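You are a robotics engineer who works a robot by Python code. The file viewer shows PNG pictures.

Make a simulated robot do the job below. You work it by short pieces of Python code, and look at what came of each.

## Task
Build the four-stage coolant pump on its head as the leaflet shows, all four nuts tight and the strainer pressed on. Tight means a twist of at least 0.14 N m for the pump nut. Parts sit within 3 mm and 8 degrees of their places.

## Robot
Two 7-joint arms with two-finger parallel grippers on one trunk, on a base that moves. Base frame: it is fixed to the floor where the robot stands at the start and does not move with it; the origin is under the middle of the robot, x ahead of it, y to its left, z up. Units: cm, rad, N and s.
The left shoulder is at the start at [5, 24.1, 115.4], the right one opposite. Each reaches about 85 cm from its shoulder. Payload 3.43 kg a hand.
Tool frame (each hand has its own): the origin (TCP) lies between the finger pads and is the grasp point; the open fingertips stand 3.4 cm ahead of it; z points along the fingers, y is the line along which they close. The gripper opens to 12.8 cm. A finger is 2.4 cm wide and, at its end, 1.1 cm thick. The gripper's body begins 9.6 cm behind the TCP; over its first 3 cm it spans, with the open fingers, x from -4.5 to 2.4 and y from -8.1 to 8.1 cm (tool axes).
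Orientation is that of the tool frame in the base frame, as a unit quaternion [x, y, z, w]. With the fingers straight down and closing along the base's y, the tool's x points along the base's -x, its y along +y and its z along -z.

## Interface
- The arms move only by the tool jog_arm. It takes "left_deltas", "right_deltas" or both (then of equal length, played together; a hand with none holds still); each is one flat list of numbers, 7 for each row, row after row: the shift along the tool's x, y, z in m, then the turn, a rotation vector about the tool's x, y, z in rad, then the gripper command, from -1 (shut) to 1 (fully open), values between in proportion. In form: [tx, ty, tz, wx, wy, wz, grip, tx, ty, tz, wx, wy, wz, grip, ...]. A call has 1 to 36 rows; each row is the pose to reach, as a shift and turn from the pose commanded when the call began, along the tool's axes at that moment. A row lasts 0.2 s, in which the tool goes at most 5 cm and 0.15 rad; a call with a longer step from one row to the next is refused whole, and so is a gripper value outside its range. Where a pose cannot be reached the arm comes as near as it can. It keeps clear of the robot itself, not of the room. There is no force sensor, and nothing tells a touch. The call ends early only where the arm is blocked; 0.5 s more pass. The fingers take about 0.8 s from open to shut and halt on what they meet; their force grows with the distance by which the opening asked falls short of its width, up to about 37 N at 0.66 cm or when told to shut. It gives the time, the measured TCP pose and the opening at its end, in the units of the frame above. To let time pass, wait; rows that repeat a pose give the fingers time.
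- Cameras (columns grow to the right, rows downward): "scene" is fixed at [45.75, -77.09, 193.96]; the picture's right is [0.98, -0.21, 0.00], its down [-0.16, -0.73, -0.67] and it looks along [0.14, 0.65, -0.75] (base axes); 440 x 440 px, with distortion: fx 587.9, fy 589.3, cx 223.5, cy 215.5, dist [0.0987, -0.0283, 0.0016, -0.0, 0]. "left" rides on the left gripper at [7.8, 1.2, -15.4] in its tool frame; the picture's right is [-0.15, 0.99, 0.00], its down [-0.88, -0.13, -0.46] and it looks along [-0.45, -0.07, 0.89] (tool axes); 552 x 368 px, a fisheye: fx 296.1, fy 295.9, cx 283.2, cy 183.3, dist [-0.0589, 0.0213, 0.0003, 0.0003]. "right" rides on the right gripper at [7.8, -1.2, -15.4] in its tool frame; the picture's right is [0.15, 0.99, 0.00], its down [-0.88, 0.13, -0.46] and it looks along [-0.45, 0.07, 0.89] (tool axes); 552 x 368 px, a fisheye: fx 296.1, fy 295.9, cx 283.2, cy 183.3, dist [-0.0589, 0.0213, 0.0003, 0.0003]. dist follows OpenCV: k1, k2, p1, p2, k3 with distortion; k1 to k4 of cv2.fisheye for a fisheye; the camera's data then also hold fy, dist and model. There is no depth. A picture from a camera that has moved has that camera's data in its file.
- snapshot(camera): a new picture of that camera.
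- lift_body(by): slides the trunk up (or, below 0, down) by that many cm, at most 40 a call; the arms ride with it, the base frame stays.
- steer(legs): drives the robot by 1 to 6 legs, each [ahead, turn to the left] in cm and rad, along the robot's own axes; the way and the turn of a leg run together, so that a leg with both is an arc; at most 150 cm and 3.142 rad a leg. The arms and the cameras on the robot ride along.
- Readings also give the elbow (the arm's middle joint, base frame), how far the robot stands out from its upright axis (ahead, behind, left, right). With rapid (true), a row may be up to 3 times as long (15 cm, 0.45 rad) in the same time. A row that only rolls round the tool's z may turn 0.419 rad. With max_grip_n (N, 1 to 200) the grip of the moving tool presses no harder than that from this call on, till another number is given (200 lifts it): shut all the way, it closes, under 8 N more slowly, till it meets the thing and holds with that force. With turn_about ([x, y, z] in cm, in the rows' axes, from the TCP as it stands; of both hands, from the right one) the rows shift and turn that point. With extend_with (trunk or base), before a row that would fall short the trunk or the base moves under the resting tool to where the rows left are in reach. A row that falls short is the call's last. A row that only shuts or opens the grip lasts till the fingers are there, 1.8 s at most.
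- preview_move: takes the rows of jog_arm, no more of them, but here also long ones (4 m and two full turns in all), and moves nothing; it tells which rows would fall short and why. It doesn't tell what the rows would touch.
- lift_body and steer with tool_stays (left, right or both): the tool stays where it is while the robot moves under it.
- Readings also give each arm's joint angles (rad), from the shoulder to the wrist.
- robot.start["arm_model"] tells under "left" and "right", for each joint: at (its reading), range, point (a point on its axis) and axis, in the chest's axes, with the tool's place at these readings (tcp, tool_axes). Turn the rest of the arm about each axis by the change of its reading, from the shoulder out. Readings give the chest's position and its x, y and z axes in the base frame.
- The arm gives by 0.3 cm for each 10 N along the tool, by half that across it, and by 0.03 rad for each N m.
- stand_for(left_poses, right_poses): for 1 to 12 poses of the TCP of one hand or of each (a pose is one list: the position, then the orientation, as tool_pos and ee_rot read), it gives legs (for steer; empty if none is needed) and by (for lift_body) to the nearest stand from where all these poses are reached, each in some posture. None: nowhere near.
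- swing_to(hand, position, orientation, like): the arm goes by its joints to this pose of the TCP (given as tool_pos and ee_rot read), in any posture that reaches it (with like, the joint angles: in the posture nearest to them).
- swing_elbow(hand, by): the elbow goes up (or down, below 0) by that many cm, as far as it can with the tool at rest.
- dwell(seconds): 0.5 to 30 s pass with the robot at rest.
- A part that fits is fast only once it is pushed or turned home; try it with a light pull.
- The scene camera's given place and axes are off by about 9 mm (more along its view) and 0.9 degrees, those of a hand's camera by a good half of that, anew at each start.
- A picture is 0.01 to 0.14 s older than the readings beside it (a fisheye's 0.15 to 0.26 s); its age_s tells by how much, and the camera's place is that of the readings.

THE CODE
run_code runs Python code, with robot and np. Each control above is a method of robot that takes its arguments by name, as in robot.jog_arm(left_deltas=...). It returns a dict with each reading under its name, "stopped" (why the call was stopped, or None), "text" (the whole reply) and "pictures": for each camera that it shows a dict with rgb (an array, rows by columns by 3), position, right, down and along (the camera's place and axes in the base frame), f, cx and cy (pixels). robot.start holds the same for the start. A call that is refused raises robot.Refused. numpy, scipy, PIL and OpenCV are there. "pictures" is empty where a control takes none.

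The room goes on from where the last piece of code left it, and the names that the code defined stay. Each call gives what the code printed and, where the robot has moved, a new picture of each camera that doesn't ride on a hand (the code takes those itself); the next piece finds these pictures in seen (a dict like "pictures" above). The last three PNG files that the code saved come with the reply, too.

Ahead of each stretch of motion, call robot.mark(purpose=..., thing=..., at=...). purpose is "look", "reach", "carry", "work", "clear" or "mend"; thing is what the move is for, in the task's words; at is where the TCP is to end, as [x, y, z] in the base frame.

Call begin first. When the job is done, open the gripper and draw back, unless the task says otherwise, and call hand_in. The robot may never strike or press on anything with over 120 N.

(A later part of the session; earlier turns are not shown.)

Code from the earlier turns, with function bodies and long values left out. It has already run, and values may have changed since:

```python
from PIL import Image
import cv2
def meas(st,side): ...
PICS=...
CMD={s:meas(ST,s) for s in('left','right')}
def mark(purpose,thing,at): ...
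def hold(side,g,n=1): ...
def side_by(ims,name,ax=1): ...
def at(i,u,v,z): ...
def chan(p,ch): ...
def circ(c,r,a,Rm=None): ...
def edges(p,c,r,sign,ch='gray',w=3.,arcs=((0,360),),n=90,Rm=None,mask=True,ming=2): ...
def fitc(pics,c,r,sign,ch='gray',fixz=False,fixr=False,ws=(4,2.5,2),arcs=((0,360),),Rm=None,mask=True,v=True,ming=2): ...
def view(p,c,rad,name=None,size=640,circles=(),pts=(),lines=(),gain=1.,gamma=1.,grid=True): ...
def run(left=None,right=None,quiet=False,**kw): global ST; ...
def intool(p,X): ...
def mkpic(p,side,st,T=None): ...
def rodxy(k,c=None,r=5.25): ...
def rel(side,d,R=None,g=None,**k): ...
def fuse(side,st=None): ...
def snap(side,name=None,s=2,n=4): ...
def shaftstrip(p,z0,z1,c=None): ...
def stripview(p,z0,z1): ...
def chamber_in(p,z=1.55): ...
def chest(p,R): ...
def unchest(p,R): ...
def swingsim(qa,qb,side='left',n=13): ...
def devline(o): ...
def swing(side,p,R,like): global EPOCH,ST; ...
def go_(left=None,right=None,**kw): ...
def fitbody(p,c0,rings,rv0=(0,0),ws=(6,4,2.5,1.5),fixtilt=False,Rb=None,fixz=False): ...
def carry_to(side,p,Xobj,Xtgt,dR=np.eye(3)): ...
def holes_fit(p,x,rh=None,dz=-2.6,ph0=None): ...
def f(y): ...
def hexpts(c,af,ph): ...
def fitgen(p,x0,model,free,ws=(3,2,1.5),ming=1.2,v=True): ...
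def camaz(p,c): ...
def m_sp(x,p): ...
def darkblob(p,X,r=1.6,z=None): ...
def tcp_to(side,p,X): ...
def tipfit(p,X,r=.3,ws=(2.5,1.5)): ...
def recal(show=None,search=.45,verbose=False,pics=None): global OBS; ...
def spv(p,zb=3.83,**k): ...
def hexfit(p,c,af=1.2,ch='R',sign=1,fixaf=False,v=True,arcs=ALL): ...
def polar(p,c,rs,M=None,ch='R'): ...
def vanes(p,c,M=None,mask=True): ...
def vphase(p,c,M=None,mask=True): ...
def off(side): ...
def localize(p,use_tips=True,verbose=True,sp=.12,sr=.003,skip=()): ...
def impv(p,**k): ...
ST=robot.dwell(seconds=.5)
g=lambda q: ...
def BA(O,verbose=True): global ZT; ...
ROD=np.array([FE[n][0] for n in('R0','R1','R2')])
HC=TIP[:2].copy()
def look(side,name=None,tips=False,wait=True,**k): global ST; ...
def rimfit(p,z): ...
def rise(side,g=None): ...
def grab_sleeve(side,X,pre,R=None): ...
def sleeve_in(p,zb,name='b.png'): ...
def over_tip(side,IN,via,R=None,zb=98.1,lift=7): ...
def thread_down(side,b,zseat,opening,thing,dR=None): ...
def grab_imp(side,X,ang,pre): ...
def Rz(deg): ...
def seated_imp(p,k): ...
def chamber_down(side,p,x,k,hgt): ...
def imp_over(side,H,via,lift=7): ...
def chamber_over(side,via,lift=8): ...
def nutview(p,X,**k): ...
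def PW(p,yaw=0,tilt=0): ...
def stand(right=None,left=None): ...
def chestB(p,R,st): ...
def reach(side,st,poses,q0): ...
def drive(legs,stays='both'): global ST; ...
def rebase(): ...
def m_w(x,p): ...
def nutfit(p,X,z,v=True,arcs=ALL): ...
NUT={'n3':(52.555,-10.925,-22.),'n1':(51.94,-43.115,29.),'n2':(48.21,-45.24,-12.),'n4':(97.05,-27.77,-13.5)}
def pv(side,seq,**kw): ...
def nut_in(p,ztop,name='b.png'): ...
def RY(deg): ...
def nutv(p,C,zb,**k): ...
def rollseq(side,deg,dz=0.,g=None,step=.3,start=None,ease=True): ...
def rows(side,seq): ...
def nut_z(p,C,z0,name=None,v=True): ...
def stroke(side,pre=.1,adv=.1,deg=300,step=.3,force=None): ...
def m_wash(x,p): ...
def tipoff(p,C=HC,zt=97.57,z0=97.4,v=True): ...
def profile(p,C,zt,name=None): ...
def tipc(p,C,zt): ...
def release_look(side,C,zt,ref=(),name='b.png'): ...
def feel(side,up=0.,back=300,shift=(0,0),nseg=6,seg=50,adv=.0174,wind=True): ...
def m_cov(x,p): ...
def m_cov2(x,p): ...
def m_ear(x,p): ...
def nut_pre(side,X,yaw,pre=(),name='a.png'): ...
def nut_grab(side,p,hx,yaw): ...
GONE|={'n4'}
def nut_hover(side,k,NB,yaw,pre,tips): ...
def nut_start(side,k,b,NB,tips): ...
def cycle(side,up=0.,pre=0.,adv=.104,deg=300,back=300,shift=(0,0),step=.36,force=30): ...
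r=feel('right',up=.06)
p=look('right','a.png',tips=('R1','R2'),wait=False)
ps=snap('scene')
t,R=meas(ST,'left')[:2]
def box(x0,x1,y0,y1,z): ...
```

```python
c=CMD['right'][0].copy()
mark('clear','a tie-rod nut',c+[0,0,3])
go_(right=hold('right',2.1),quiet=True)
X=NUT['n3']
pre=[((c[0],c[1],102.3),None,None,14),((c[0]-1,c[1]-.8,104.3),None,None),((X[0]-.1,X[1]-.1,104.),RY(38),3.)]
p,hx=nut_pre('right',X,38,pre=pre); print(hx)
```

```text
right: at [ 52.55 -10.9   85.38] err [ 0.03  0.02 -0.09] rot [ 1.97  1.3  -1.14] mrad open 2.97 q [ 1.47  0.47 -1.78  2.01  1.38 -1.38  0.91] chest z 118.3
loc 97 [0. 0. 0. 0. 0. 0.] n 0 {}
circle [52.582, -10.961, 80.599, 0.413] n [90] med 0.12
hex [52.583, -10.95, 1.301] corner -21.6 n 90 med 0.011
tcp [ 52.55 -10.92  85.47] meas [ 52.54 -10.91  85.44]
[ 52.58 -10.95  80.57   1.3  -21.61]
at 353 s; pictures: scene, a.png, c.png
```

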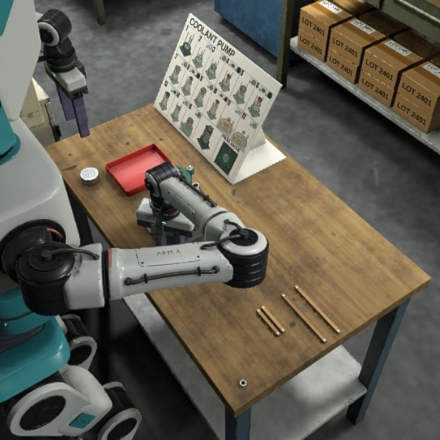

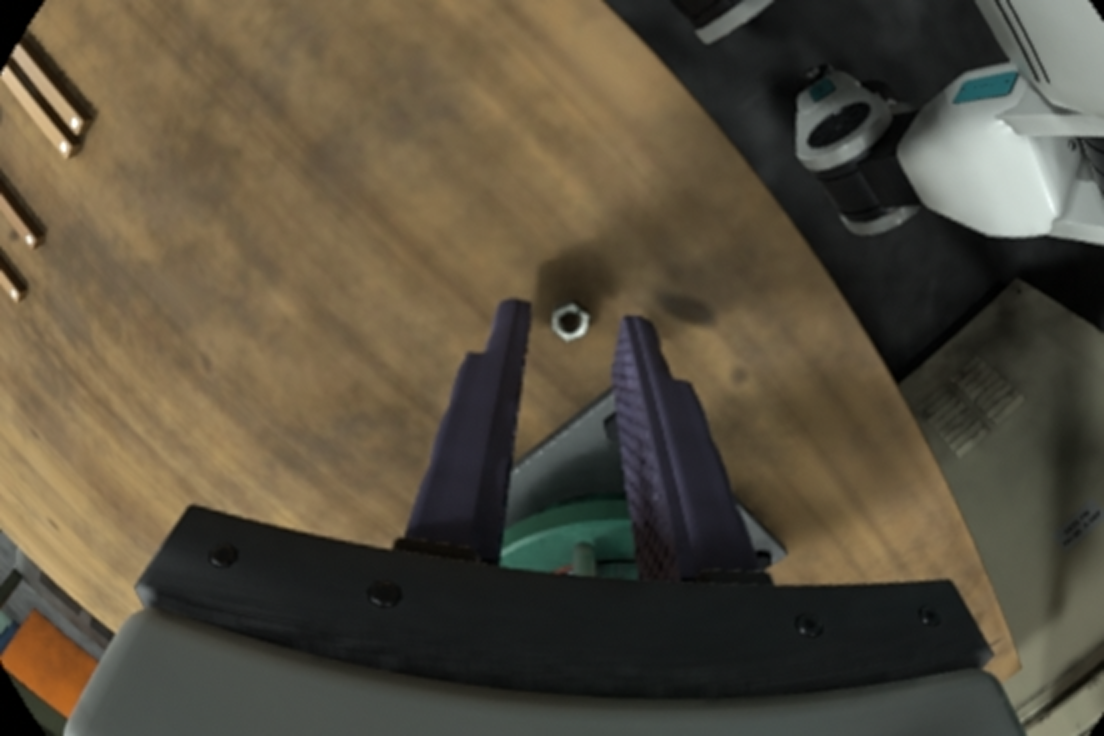

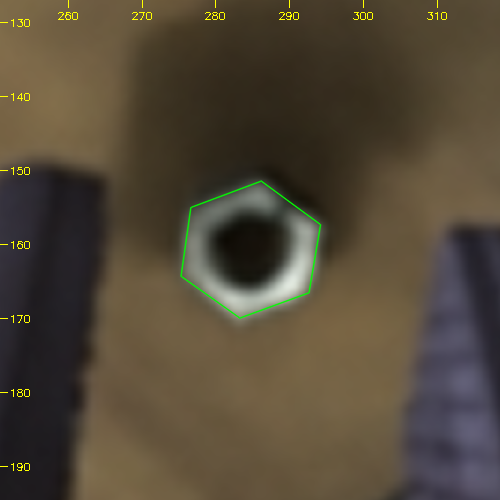

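```python
NB,yw=nut_grab('right',p,hx,38); GONE.add('n3'); print(NB,yw)
```

```text
right: at [ 52.46 -10.84  83.37] err [-0.11  0.12 -0.1 ] rot [ 3.64  1.49 -6.09] mrad open 2.59 q [ 1.44  0.46 -1.82  1.99  1.34 -1.34  0.91] chest z 118.43
right: at [ 52.61 -10.93  83.44] err [ 0.05  0.02 -0.03] rot [ 3.73  1.05 -7.09] mrad open 1.24 q [ 1.44  0.46 -1.82  1.99  1.34 -1.34  0.91] chest z 118.43
bottom in tool 3.515289005213745
hole in tool [0.06 0.04 2.87] r 0.39 hex in tool [0.08 0.05 2.9 ] af 1.26 corner -27.7
[0.07 0.04 3.52] 38.27396721209091
at 355 s; pictures: scene, b.png
```

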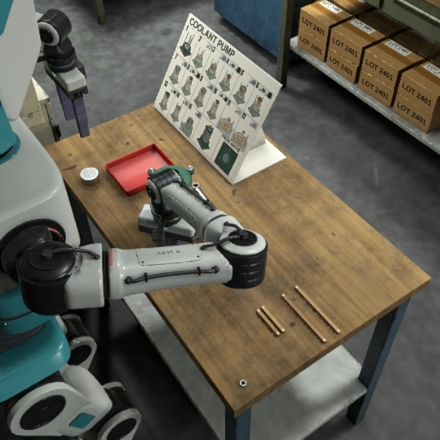

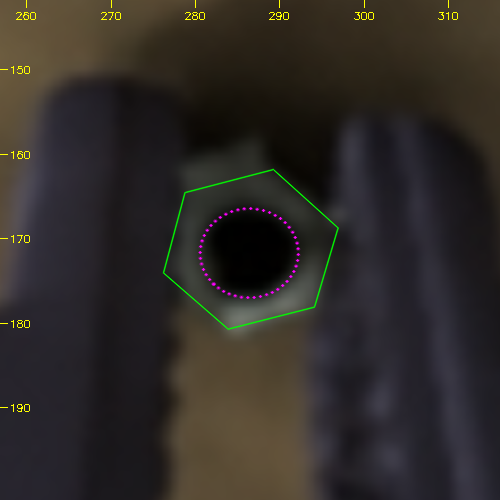

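```python
print([j['range'] for j in robot.start['arm_model']['right']['joints']] if 'joints' in robot.start['arm_model']['right'] else robot.start['arm_model']['right'])
c=CMD['right'][0].copy()
pre=[((c[0],c[1],92.),None,None,16),((c[0]+.3,c[1]+.3,104.5),RY(150),None)]
p,b=nut_hover('right',2,NB,226,pre,('R1',))
```

```text
{'at': [2.17817, 0.21153, -1.44321, 1.16571, 2.05949, -2.0101, 1.10462], 'range': [[-1.15192, 2.96706], [-0.40143, 2.56563], [-2.56563, 2.56563], [0.03491, 2.51327], [-2.86234, 2.86234], [-2.00713, 2.00713], [-3.00197, 3.00197]], 'point': [[5.0, -17.67, 0.0], [5.0, -24.11, 0.0], [12.47, -26.07, 5.19], [30.08, -28.68, 17.75], [35.39, -22.07, 22.68], [43.69, -5.58, 31.35], [43.69, -5.58, 25.85]], 'axis': [[0.0, -1.0, 0.0], [0.5707, 0.0, -0.8211], [0.8028, -0.21, 0.558], [-0.588, -0.1245, 0.7992], [0.4068, 0.8085, 0.4253], [0.8933, -0.4495, -0.0001], [-0.0001, 0.0001, -1.0]], 'slides': [False, False, False, False, False, False, False], 'tcp': [43.69, -5.58, 7.75], 'tool_axes': [[-1.0, 0.0, 0.0001], [0.0, 1.0, 0.0001], [-0.0001, 0.0001, -1.0]]}
right: at [ 56.99  -5.46 102.17] err [-0.02 -0.03  0.03] rot [ 1.21 -0.63 -4.94] mrad open 1.24 q [ 1.66  0.28 -1.42  1.75  1.69 -1.73 -2.45] chest z 117.73
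["right joints allow a turn about the tool's z of: [6.109, -0.524]"]
loc 99 [-0.06  0.12  0.04 -0.1   0.49 -0.61] n 4 {'R1': [-0.1, -0.1]}
nut bottom [57.04 -5.31 98.68] rod [57.11 -5.41 98.19]
at 362 s; pictures: scene, a.png, b.png
```

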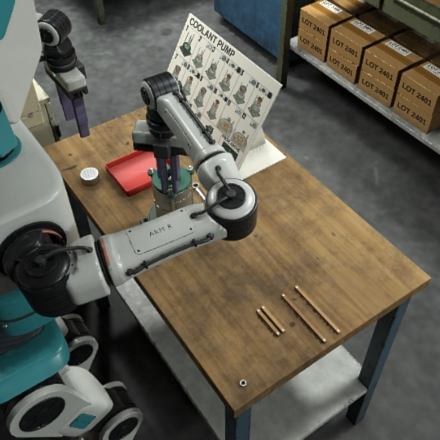

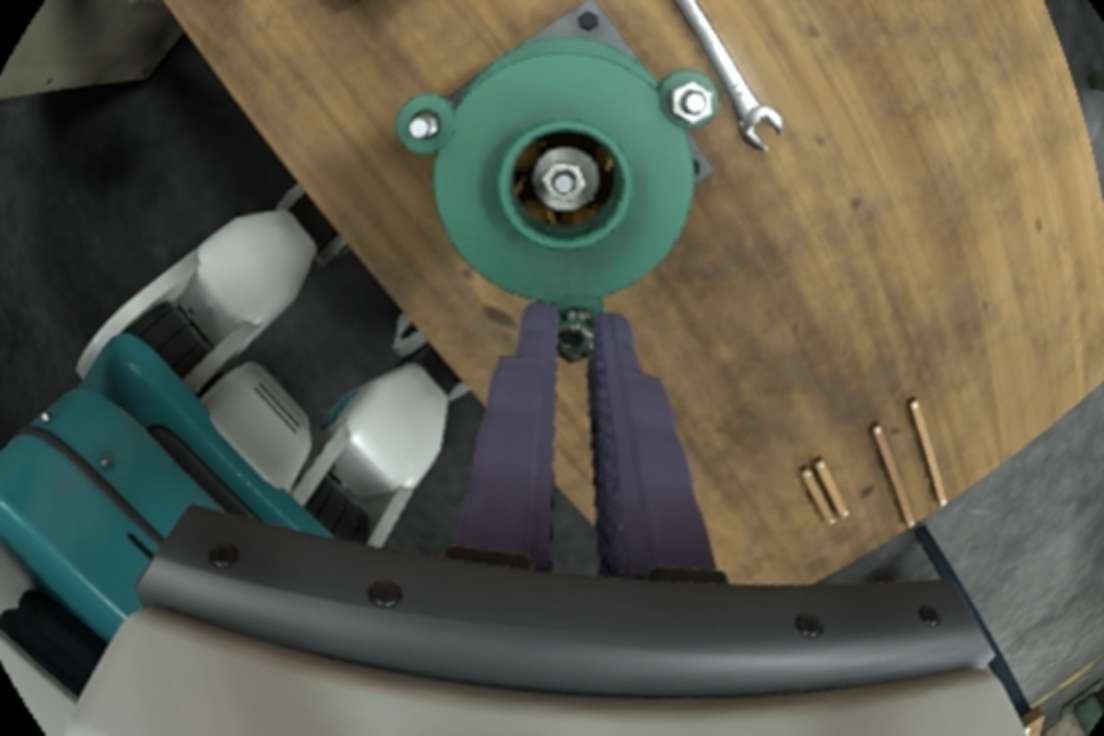

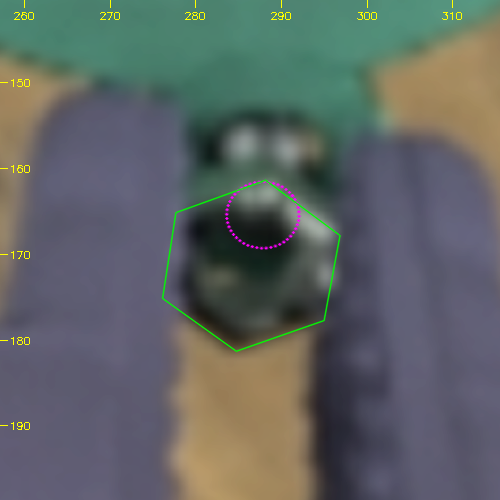

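```python
ims=[]
for C,z in [(ROD[0][:2],ROD[0][2]),(ROD[1][:2],ROD[1][2]),(HC,97.57)]:
    ims.append(view(p,[*C,z],1.3,size=360,circles=[[*C,z,.3]])); print(C,tipc(p,C,z))
side_by(ims,'a.png'); print(meas(ST,'right')[0],p['T0'][0],p['T'][0],CMD['right'][0],off('right'))
```

```text
[64.98 -0.97] [64.99 -0.98]
[57.2   3.63] [57.2   3.63]
[59.77 -0.91] [59.79 -0.9 ]
[ 57.    -5.5  102.17] [ 57.02  -5.46 102.16] [ 56.96  -5.34 102.2 ] [ 57.01  -5.43 102.13] [0.02 0.   0.02]
at 362 s; pictures: a.png
```

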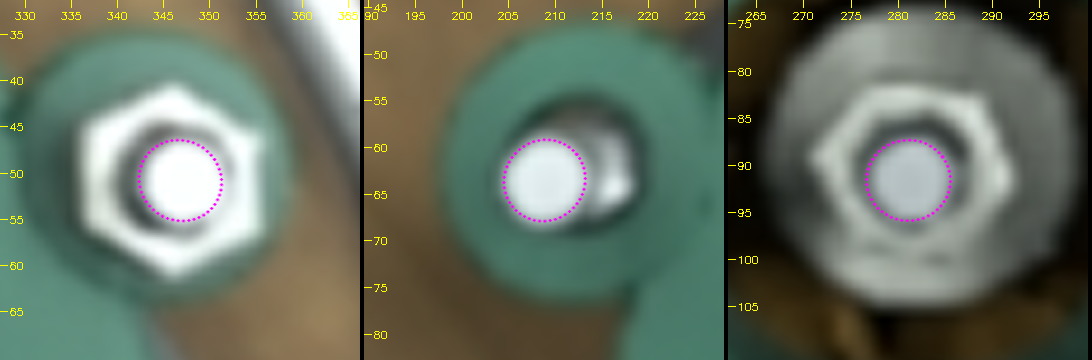

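```python
p=nut_start('right',2,b,NB,('R1',)); print(CMD['right'][0],ST['right_opening'])
```

```text
right: at [ 57.13  -5.46 100.96] err [0.06 0.07 0.2 ] rot [-0.44 -4.94 -1.88] mrad open 1.24 q [ 1.86  0.29 -1.68  1.76  1.83 -1.5   2.74] chest z 117.89
loc 100 [-0.02  0.04  0.07 -1.85 -2.42  1.01] n 5 {'k6': [1.4, 0.1], 'R1': [-0.0, -0.1]}
nut bottom if unshifted [57.14 -5.38 97.4 ] below tip 0.7851044397584559
[ 57.07  -5.53 100.76] 1.24
at 367 s; pictures: scene, a.png, b.png
```

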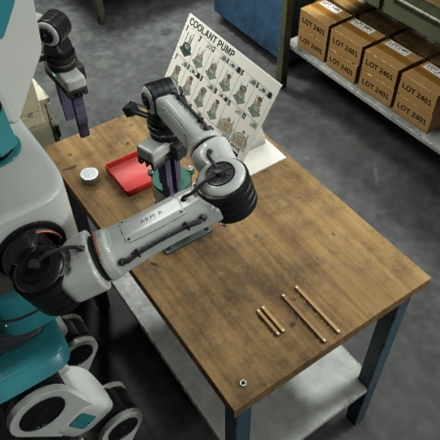

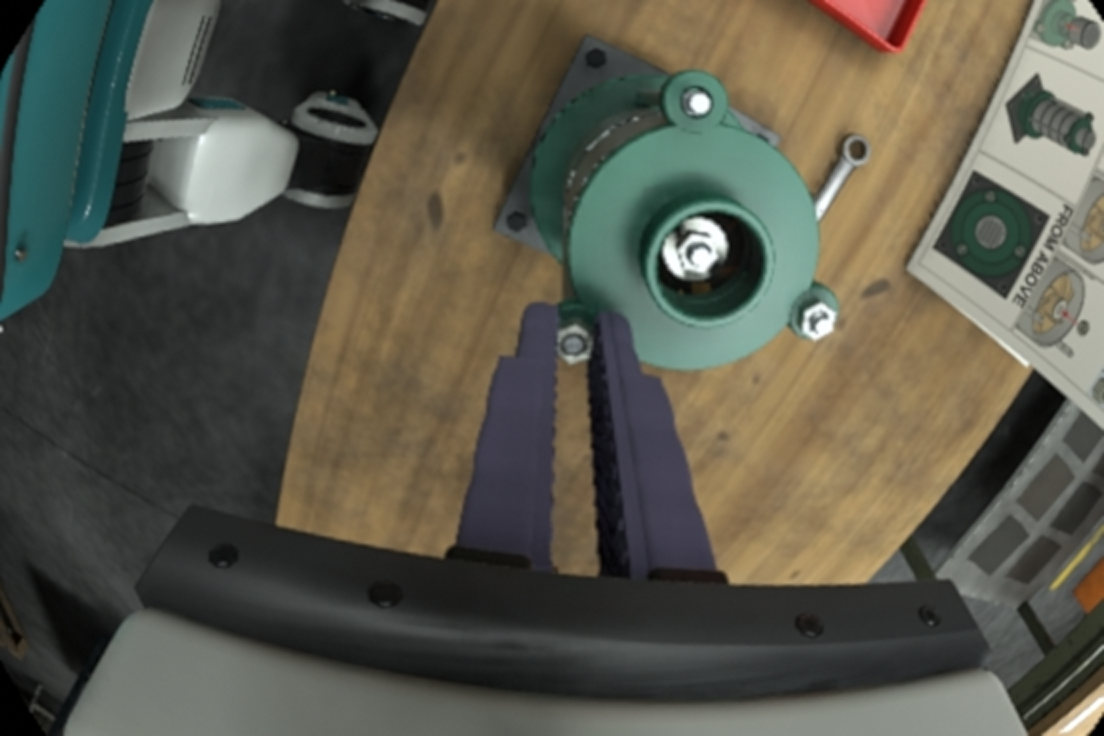

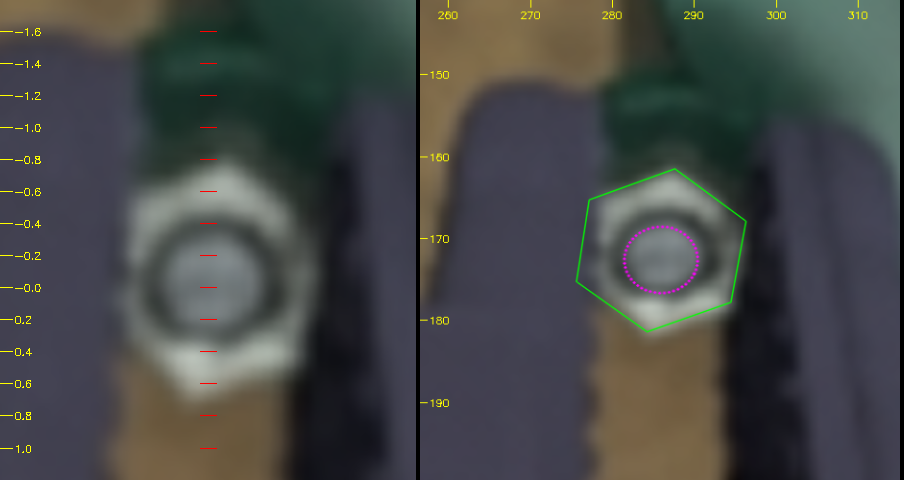

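```python
cycle('right',up=.15,pre=.01,shift=(.02,.03))
p=look('right',tips=('R1',)); im1=profile(p,ROD[2][:2],ROD[2][2]); print(p['T'][0],ST['right_opening'])
assert 1.15<ST['right_opening']<1.29
cycle('right',up=.05); assert 1.15<ST['right_opening']<1.29
cycle('right',up=.05)
p=look('right','a.png',tips=('R1',)); print(p['T'][0],ST['right_opening'],CMD['right'][0])
side_by([im1,profile(p,ROD[2][:2],ROD[2][2]),cv2.resize(nutv(p,ROD[2][:2],97.15,zt=ROD[2][2]),(480,480))],'b.png')
```

```text
right: at [ 57.11  -5.44 100.8 ] err [0.02 0.05 0.01] rot [ 0.66 -1.82 -7.31] mrad open 1.24 q [ 1.85  0.29 -1.68  1.76  1.83 -1.5   2.75] chest z 117.93
loc 101 [-0.03  0.06  0.04 -0.61 -2.28  0.46] n 5 {'k6': [0.8, 0.1], 'R1': [-0.0, -0.1]}
[ 57.07  -5.42 100.85] 1.24
right: at [ 57.11  -5.47 100.83] err [0.02 0.03 0.09] rot [ 3.26 -0.65 -3.65] mrad open 1.24 q [ 1.85  0.29 -1.67  1.76  1.83 -1.5   2.74] chest z 117.84
right: at [ 57.04  -5.49 100.75] err [-0.05  0.    0.07] rot [ 2.96 -5.51  0.22] mrad open 1.24 q [ 1.83  0.29 -1.66  1.76  1.81 -1.51  2.75] chest z 117.86
loc 102 [-0.05  0.1   0.02  0.01 -2.88  0.91] n 5 {'k6': [0.9, 0.1], 'R1': [-0.1, -0.1]}
[ 57.04  -5.39 100.75] 1.24 [ 57.09  -5.5  100.69]
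at 393 s; pictures: scene, a.png, b.png
```

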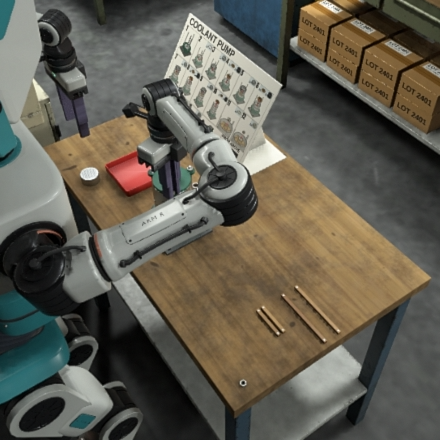

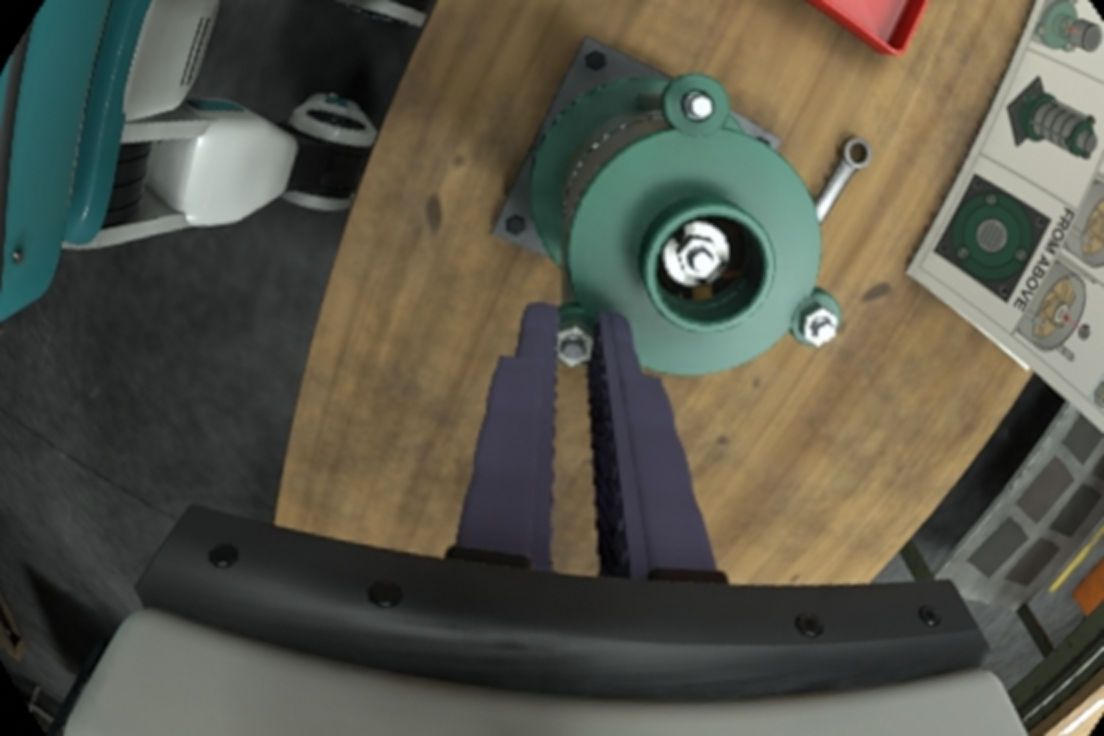

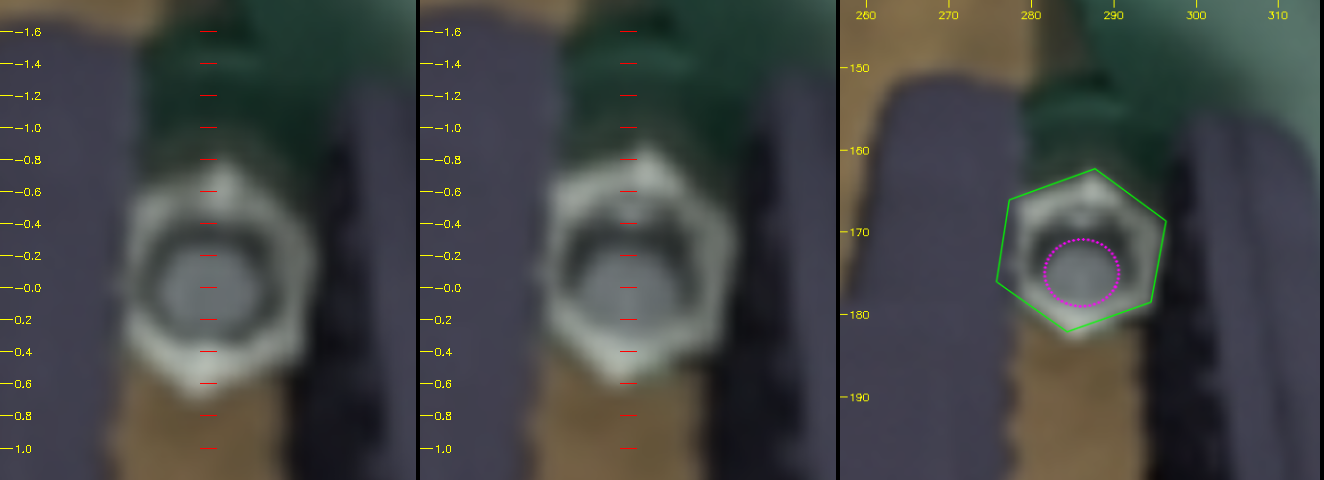

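```python
for i in range(2):
    go_(right=hold('right',2.0),quiet=True)
    r=feel('right',up=.04 if i==0 else .06); print(r, CMD['right'][0])
    if r: break
p=look('right','a.png',tips=('R1',),wait=False); print(p['T'][0],ST['right_opening'])
side_by([profile(p,ROD[2][:2],ROD[2][2]),cv2.resize(nutv(p,ROD[2][:2],97.0,zt=ROD[2][2]),(480,480))],'b.png')
```

```text
base 1.21
50 open 1.21 lag 1.1 err [ 0.03  0.02 -0.04]
100 open 1.21 lag -5.0 err [0.07 0.02 0.01]
150 open 1.21 lag 0.1 err [0.07 0.08 0.03]
200 open 1.21 lag 1.0 err [0.12 0.04 0.05]
250 open 1.29 lag 9.5 err [0.03 0.09 0.03]
250 [ 57.09  -5.5  100.64]
loc 103 [-0.03  0.02  0.02 -1.22 -0.62  0.94] n 2 {'b1': [-2.0, 1.9], 'R1': [0.1, -0.1]}
[ 57.1   -5.43 100.68] 1.29
at 402 s; pictures: scene, a.png, b.png
```

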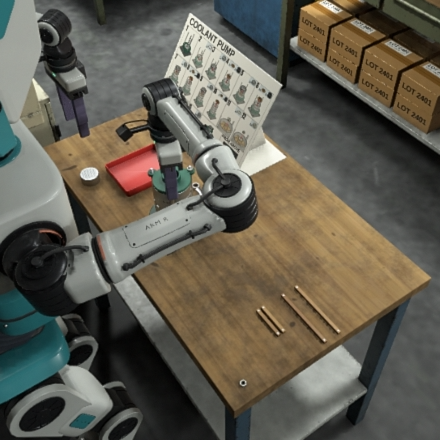

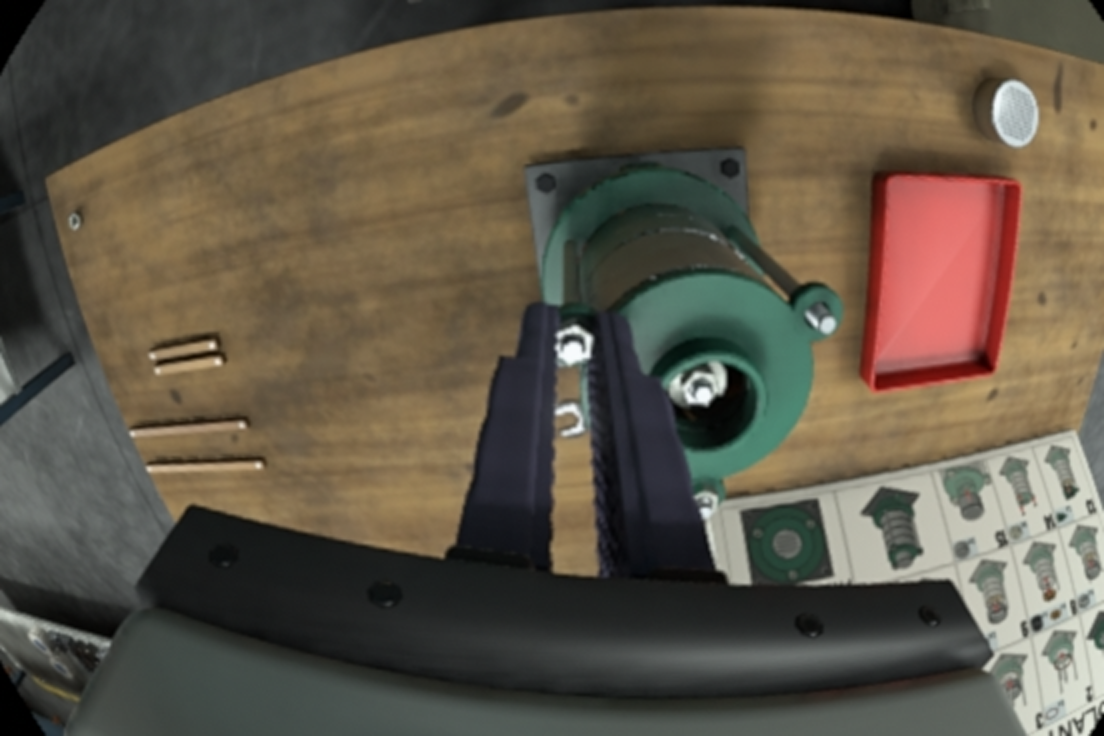

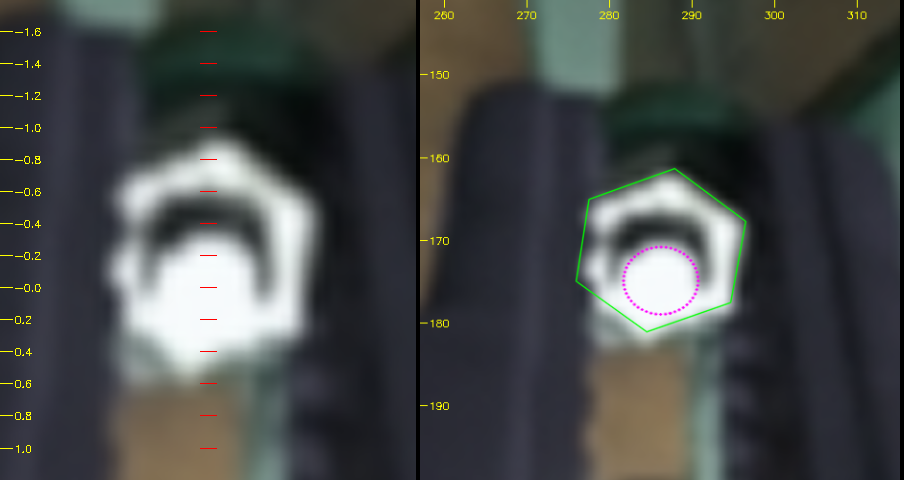

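```python
p=look('right','a.png',tips=('R1',)); print(p['T'][0],ST['right_opening'])
side_by([profile(p,ROD[2][:2],ROD[2][2]),cv2.resize(nutv(p,ROD[2][:2],97.0,zt=ROD[2][2]),(480,480))],'b.png')
```

```text
loc 104 [-0.03  0.05 -0.03  0.61 -1.18  1.54] n 7 {'R1': [-0.0, -0.1]}
[ 57.11  -5.41 100.62] 1.29
at 403 s; pictures: scene, a.png, b.png
```

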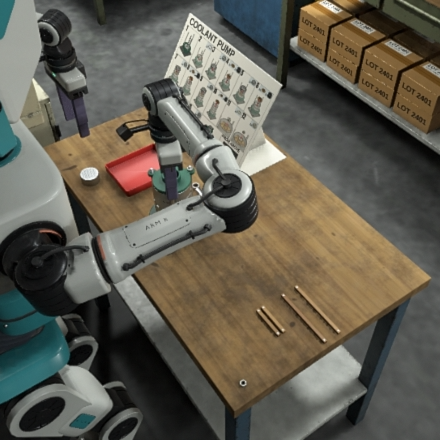

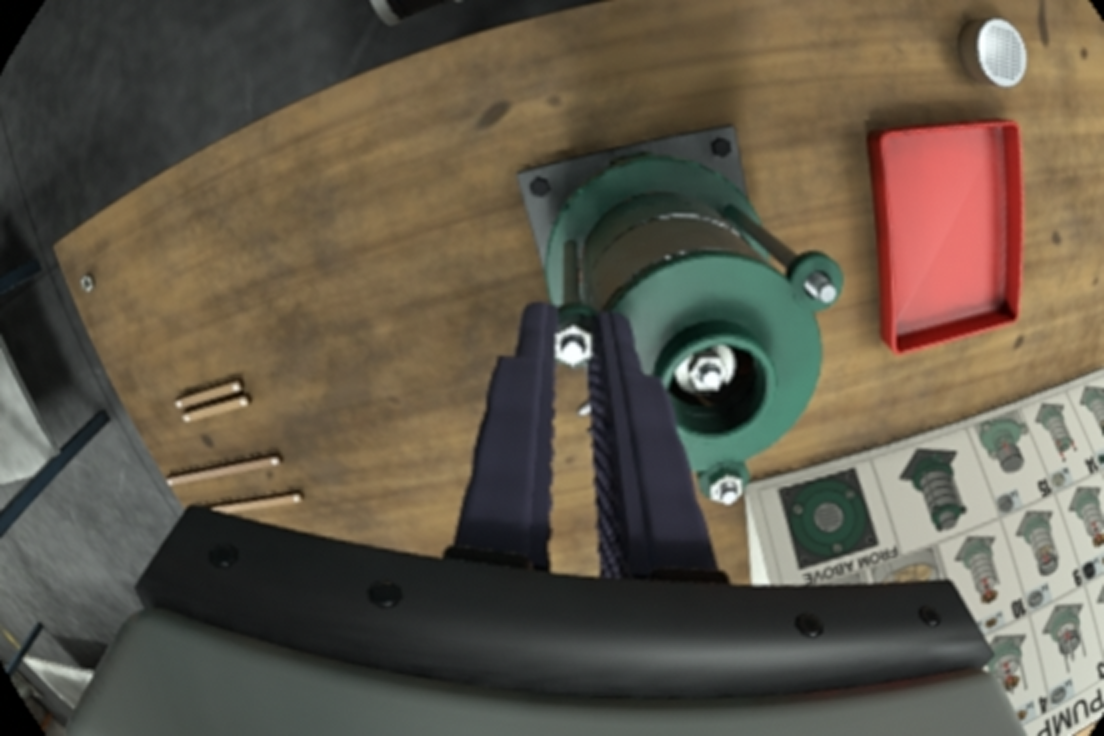

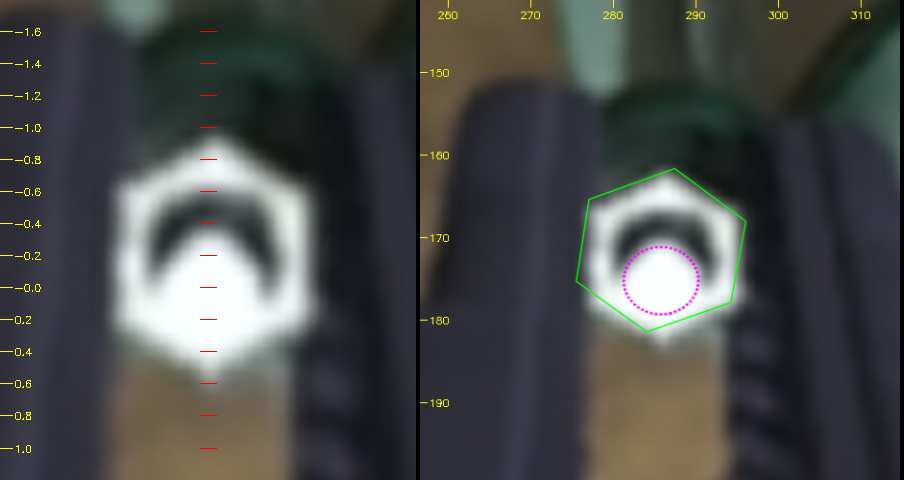

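```python
def hang(p,k,z=97.62): 
    h_=hexfit(p,[*ROD[k][:2],z],af=1.3,ch='blue',sign=-1,v=False); return np.round(h_,2)
print('R2 before',hang(p,2)); print('R0 gripped',hang(PICS[96],0),'later',hang(PICS[99],0),hang(PICS[100],0))
go_(right=rollseq('right',-10,0,g=0,step=.1,ease=False))
p=look('right','a.png',tips=('R1',)); print(p['T'][0],ST['right_opening'],'R2 after',hang(p,2))
side_by([profile(p,ROD[2][:2],ROD[2][2]),cv2.resize(nutv(p,ROD[2][:2],97.0,zt=ROD[2][2]),(480,480))],'b.png')
```

```text
R2 before [ 57.18  -5.41  97.62   1.3  -15.22]
R0 gripped [ 64.9   -1.09  97.62   1.28 -13.1 ] later [65.03 -1.01 97.62  1.29 -4.44] [64.98 -0.96 97.62  1.32 -5.94]
right: at [ 57.16  -5.43 100.63] err [ 0.07  0.07 -0.01] rot [-1.35  1.37  1.38] mrad open 1.35 q [ 1.76  0.29 -1.58  1.76  1.76 -1.58  2.06] chest z 117.84
loc 105 [-0.02  0.05 -0.02  0.22 -1.5   2.66] n 5 {'R1': [-0.0, -0.1]}
[ 57.11  -5.41 100.63] 1.35 R2 after [ 57.17  -5.41  97.62   1.3  -15.93]
at 404 s; pictures: scene, a.png, b.png
```

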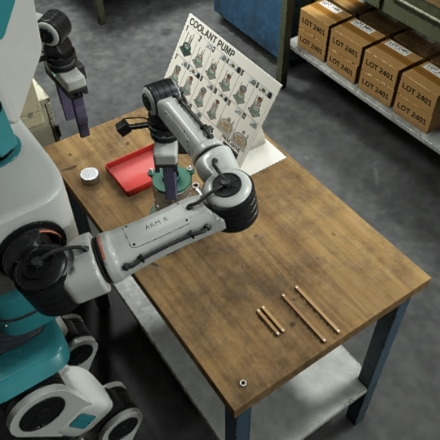

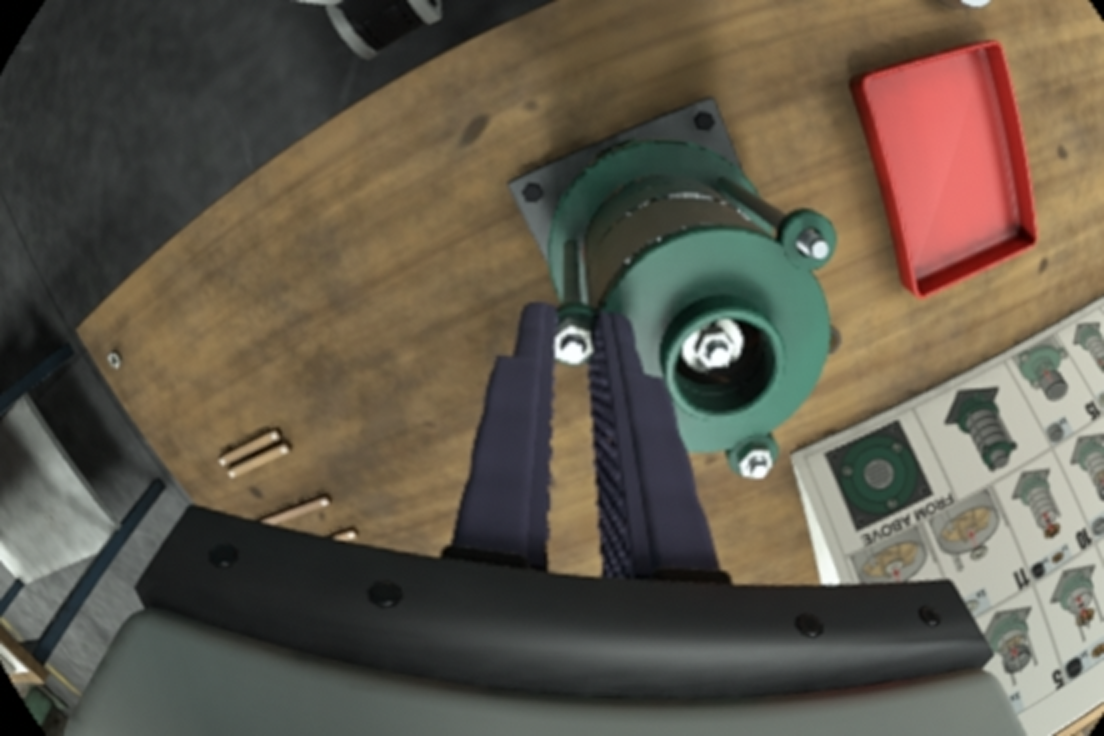

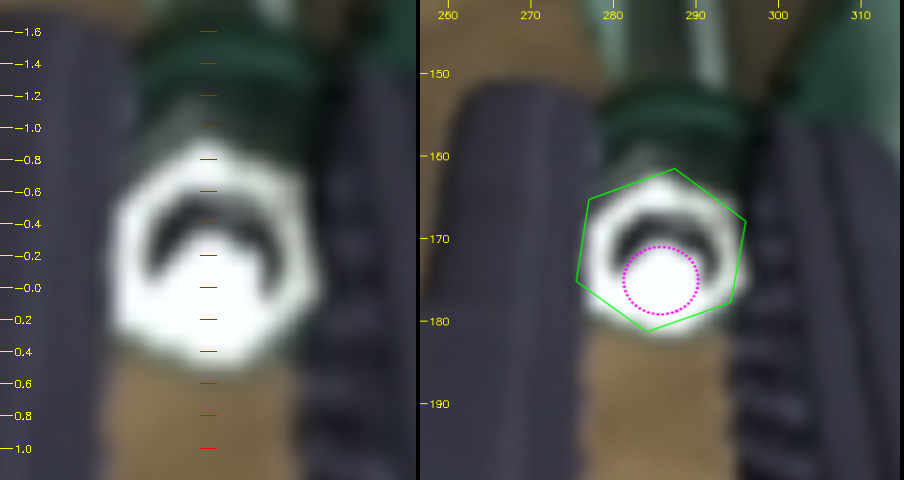

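```python
c=CMD['right'][0].copy()
mark('clear','a tie-rod nut',c+[0,0,3])
go_(right=hold('right',2.1),quiet=True)
X=NUT['n2']
pre=[((c[0],c[1],102.3),None,None,14),((c[0]-.3,c[1]-1.2,104.3),None,None),((c[0]-3.5,c[1]-16,102),RY(20),3.),((X[0]+.3,X[1]+1.5,95.),RY(100),3.)]
p,hx=nut_pre('right',X,108,pre=pre); print(hx)
```

```text
right: at [ 48.14 -45.16  85.34] err [-0.04  0.09 -0.13] rot [ 3.13 -1.37 -0.32] mrad open 2.95 q [ 1.28  1.62 -1.6   2.17  1.4  -1.29 -1.31] chest z 117.51
loc 106 [-0.02  0.04 -0.03 -0.82  1.39  1.01] n 3 {}
circle [48.129, -45.265, 80.599, 0.406] n [90] med 0.17
hex [48.123, -45.247, 1.311] corner -10.3 n 90 med 0.010
tcp [ 48.15 -45.16  85.37] meas [ 48.11 -45.13  85.28]
[ 48.12 -45.25  80.57   1.31 -10.26]
at 411 s; pictures: scene, a.png, c.png
```

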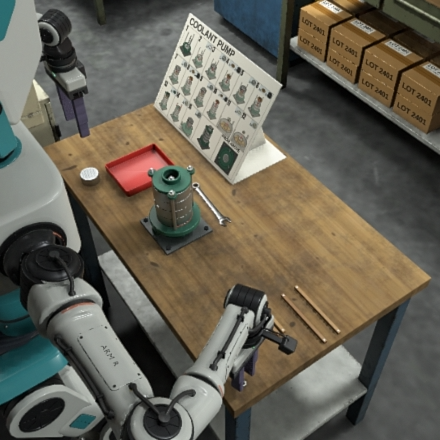

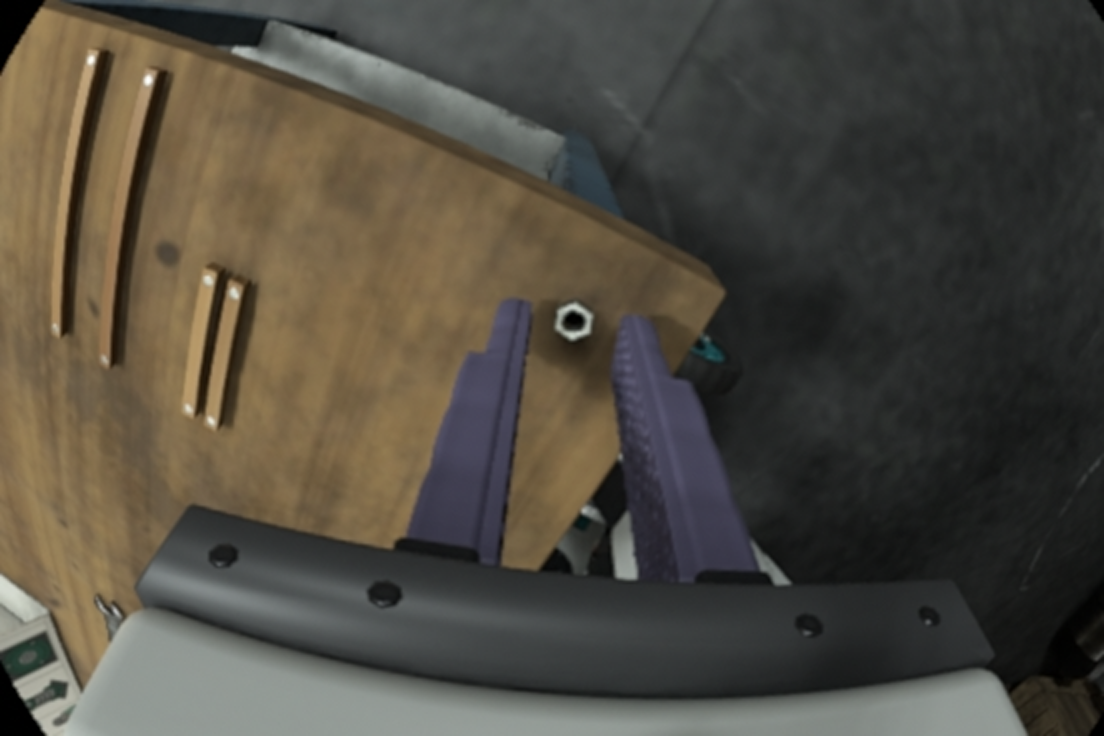

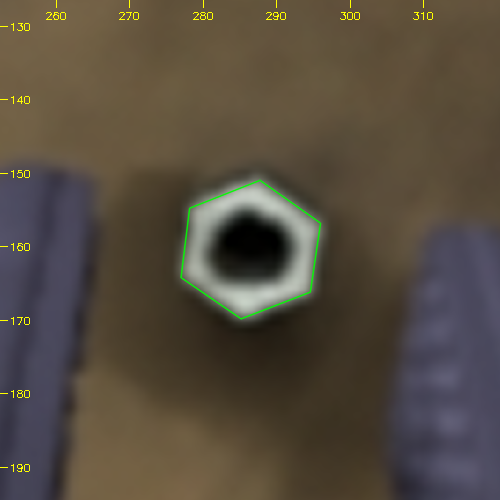

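```python
NB,yw=nut_grab('right',p,hx,108); GONE.add('n2'); print(NB,yw)
assert np.hypot(*NB[:2])<.25
os_=__import__('shutil'); os_.copy('b.png','c.png')
c=CMD['right'][0].copy()
pre=[((c[0],c[1],89.),None,None,16),((53.,-20.,103.),RY(172),None),((56.2,-5.,104.6),RY(215),None)]
p,b=nut_hover('right',1,NB,236,pre,('R0','R2'))
```

```text
right: at [ 48.02 -45.26  83.39] err [-0.14  0.08 -0.18] rot [ 2.99 -1.4  -4.56] mrad open 2.53 q [ 1.24  1.6  -1.63  2.15  1.36 -1.24 -1.32] chest z 117.51
right: at [ 48.01 -45.27  83.39] err [-0.14  0.08 -0.18] rot [ 2.99 -1.4  -4.56] mrad open 1.22 q [ 1.24  1.6  -1.63  2.15  1.36 -1.24 -1.32] chest z 117.51
bottom in tool 3.539018836001972
hole in tool [0.02 0.03 2.89] r 0.41 hex in tool [-0.    0.01  2.92] af 1.30 corner -9.5
[0.01 0.02 3.54] 109.21851767560497
right: at [ 57.21   3.64 102.13] err [ 0.05  0.03 -0.03] rot [ 4.25 -0.3  -2.4 ] mrad open 1.22 q [ 1.69 -0.01 -1.44  1.48  1.68 -1.71 -2.62] chest z 117.36
["right joints allow a turn about the tool's z of: [5.934, -0.349]"]
loc 108 [-0.07  0.03 -0.09 -3.04 -0.42 -0.68] n 5 {'R0': [-0.3, -0.2]}
nut bottom [57.16  3.66 98.54] rod [57.2   3.63 98.19]
at 418 s; pictures: scene, c.png, a.png, b.png
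```

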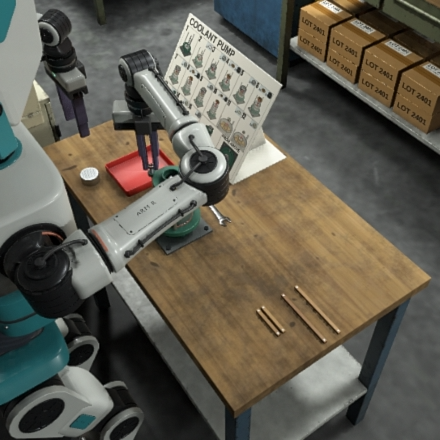

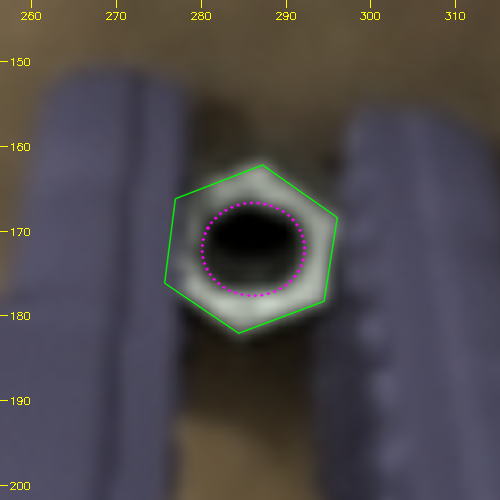

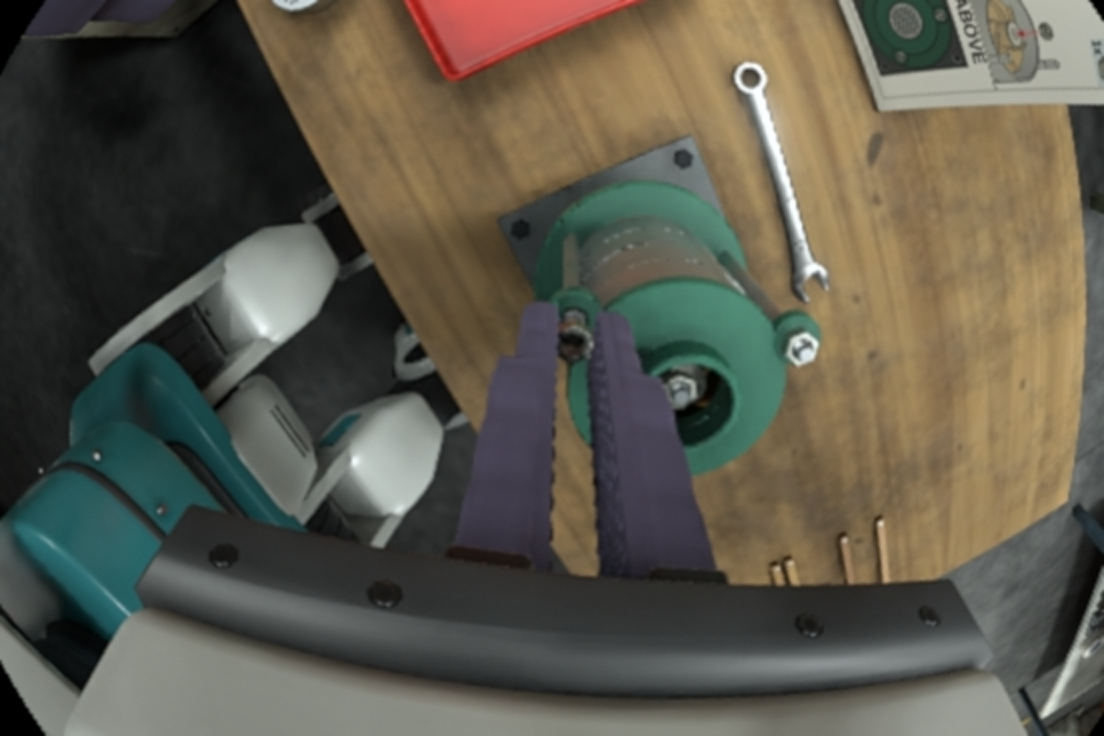

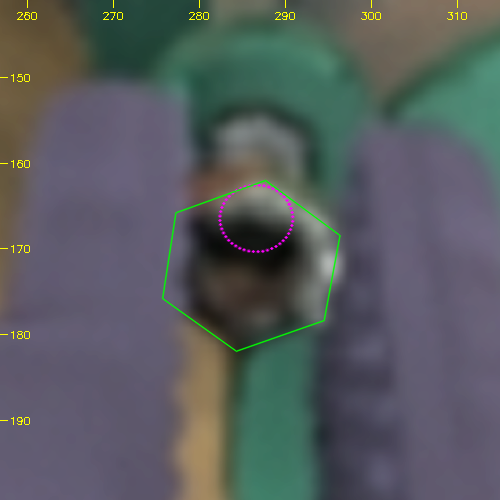

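```python
def chk(p):
    ims=[]
    for C,z in [(ROD[0][:2],ROD[0][2]),(HC,97.57)]:
        ims.append(view(p,[*C,z],1.3,size=360,circles=[[*C,z,.3]],gamma=1.6)); print(C,tipc(p,C,z))
    ims.append(view(p,[*ROD[1][:2],97.],1.6,size=360,circles=[[*ROD[1][:2],97.,1.2],[*ROD[1][:2],97.,.4]],gain=1.3))
    return np.hstack(ims)
i1=chk(p); print(p['T'][0]+p['T'][1]@NB)
p=localize(p,use_tips=False,sp=.06,sr=.002); i2=chk(p); print(p['T'][0]+p['T'][1]@NB)
Image.fromarray(np.vstack([i1,i2])).save('a.png')
```

```text
[64.98 -0.97] [65. -1.]
[59.77 -0.91] [59.79 -0.94]
[57.16  3.66 98.54]
loc 108 [-0.02 -0.04  0.01 -0.51  0.48 -0.88] n 3 {}
[64.98 -0.97] [65.08 -1.09]
[59.77 -0.91] [59.82 -1.05]
[57.2   3.6  98.64]
at 418 s; pictures: a.png
```

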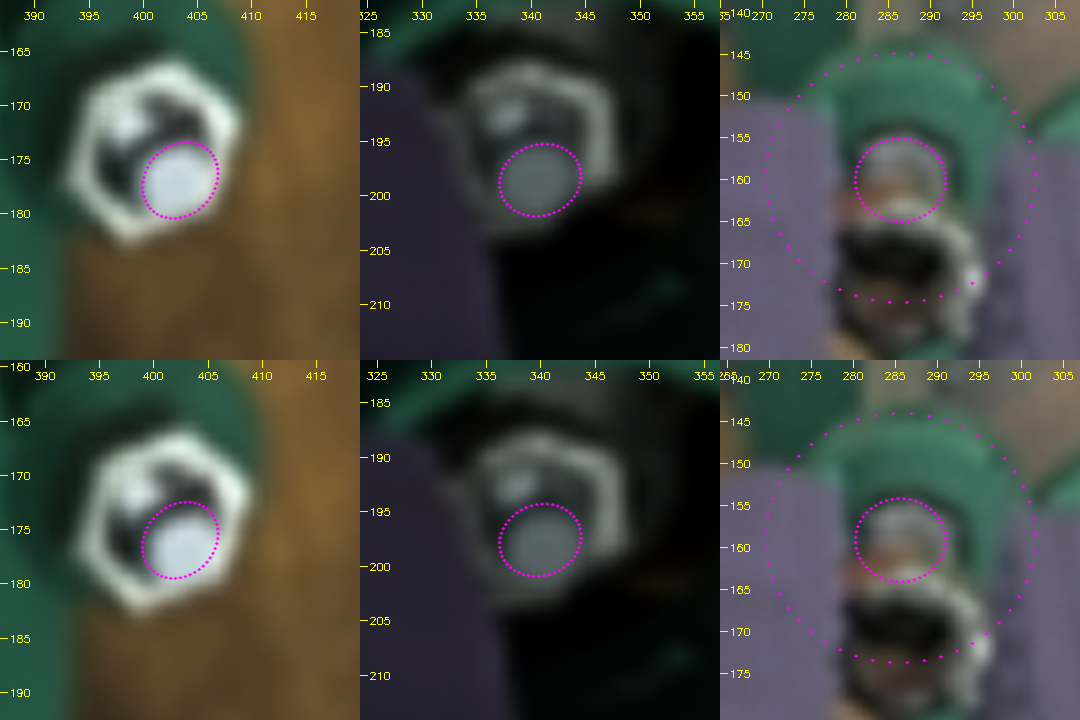

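```python
b=np.array([57.165,3.655,98.58])
p=nut_start('right',1,b,NB,('R0','R2')); print(CMD['right'][0],ST['right_opening'])
```

```text
right: at [ 57.22   3.54 101.1 ] err [ 0.02 -0.05  0.21] rot [-3.52 -1.72 -3.53] mrad open 1.22 q [ 1.89 -0.01 -1.71  1.48  1.91 -1.46  2.57] chest z 117.79
loc 109 [ 0.01 -0.    0.03  0.11 -1.25  0.03] n 3 {'k6': [1.2, 0.2]}
nut bottom if unshifted [57.24  3.6  97.47] below tip 0.7165496970815042
[ 57.2    3.6  100.89] 1.22
at 423 s; pictures: scene, a.png, b.png
```

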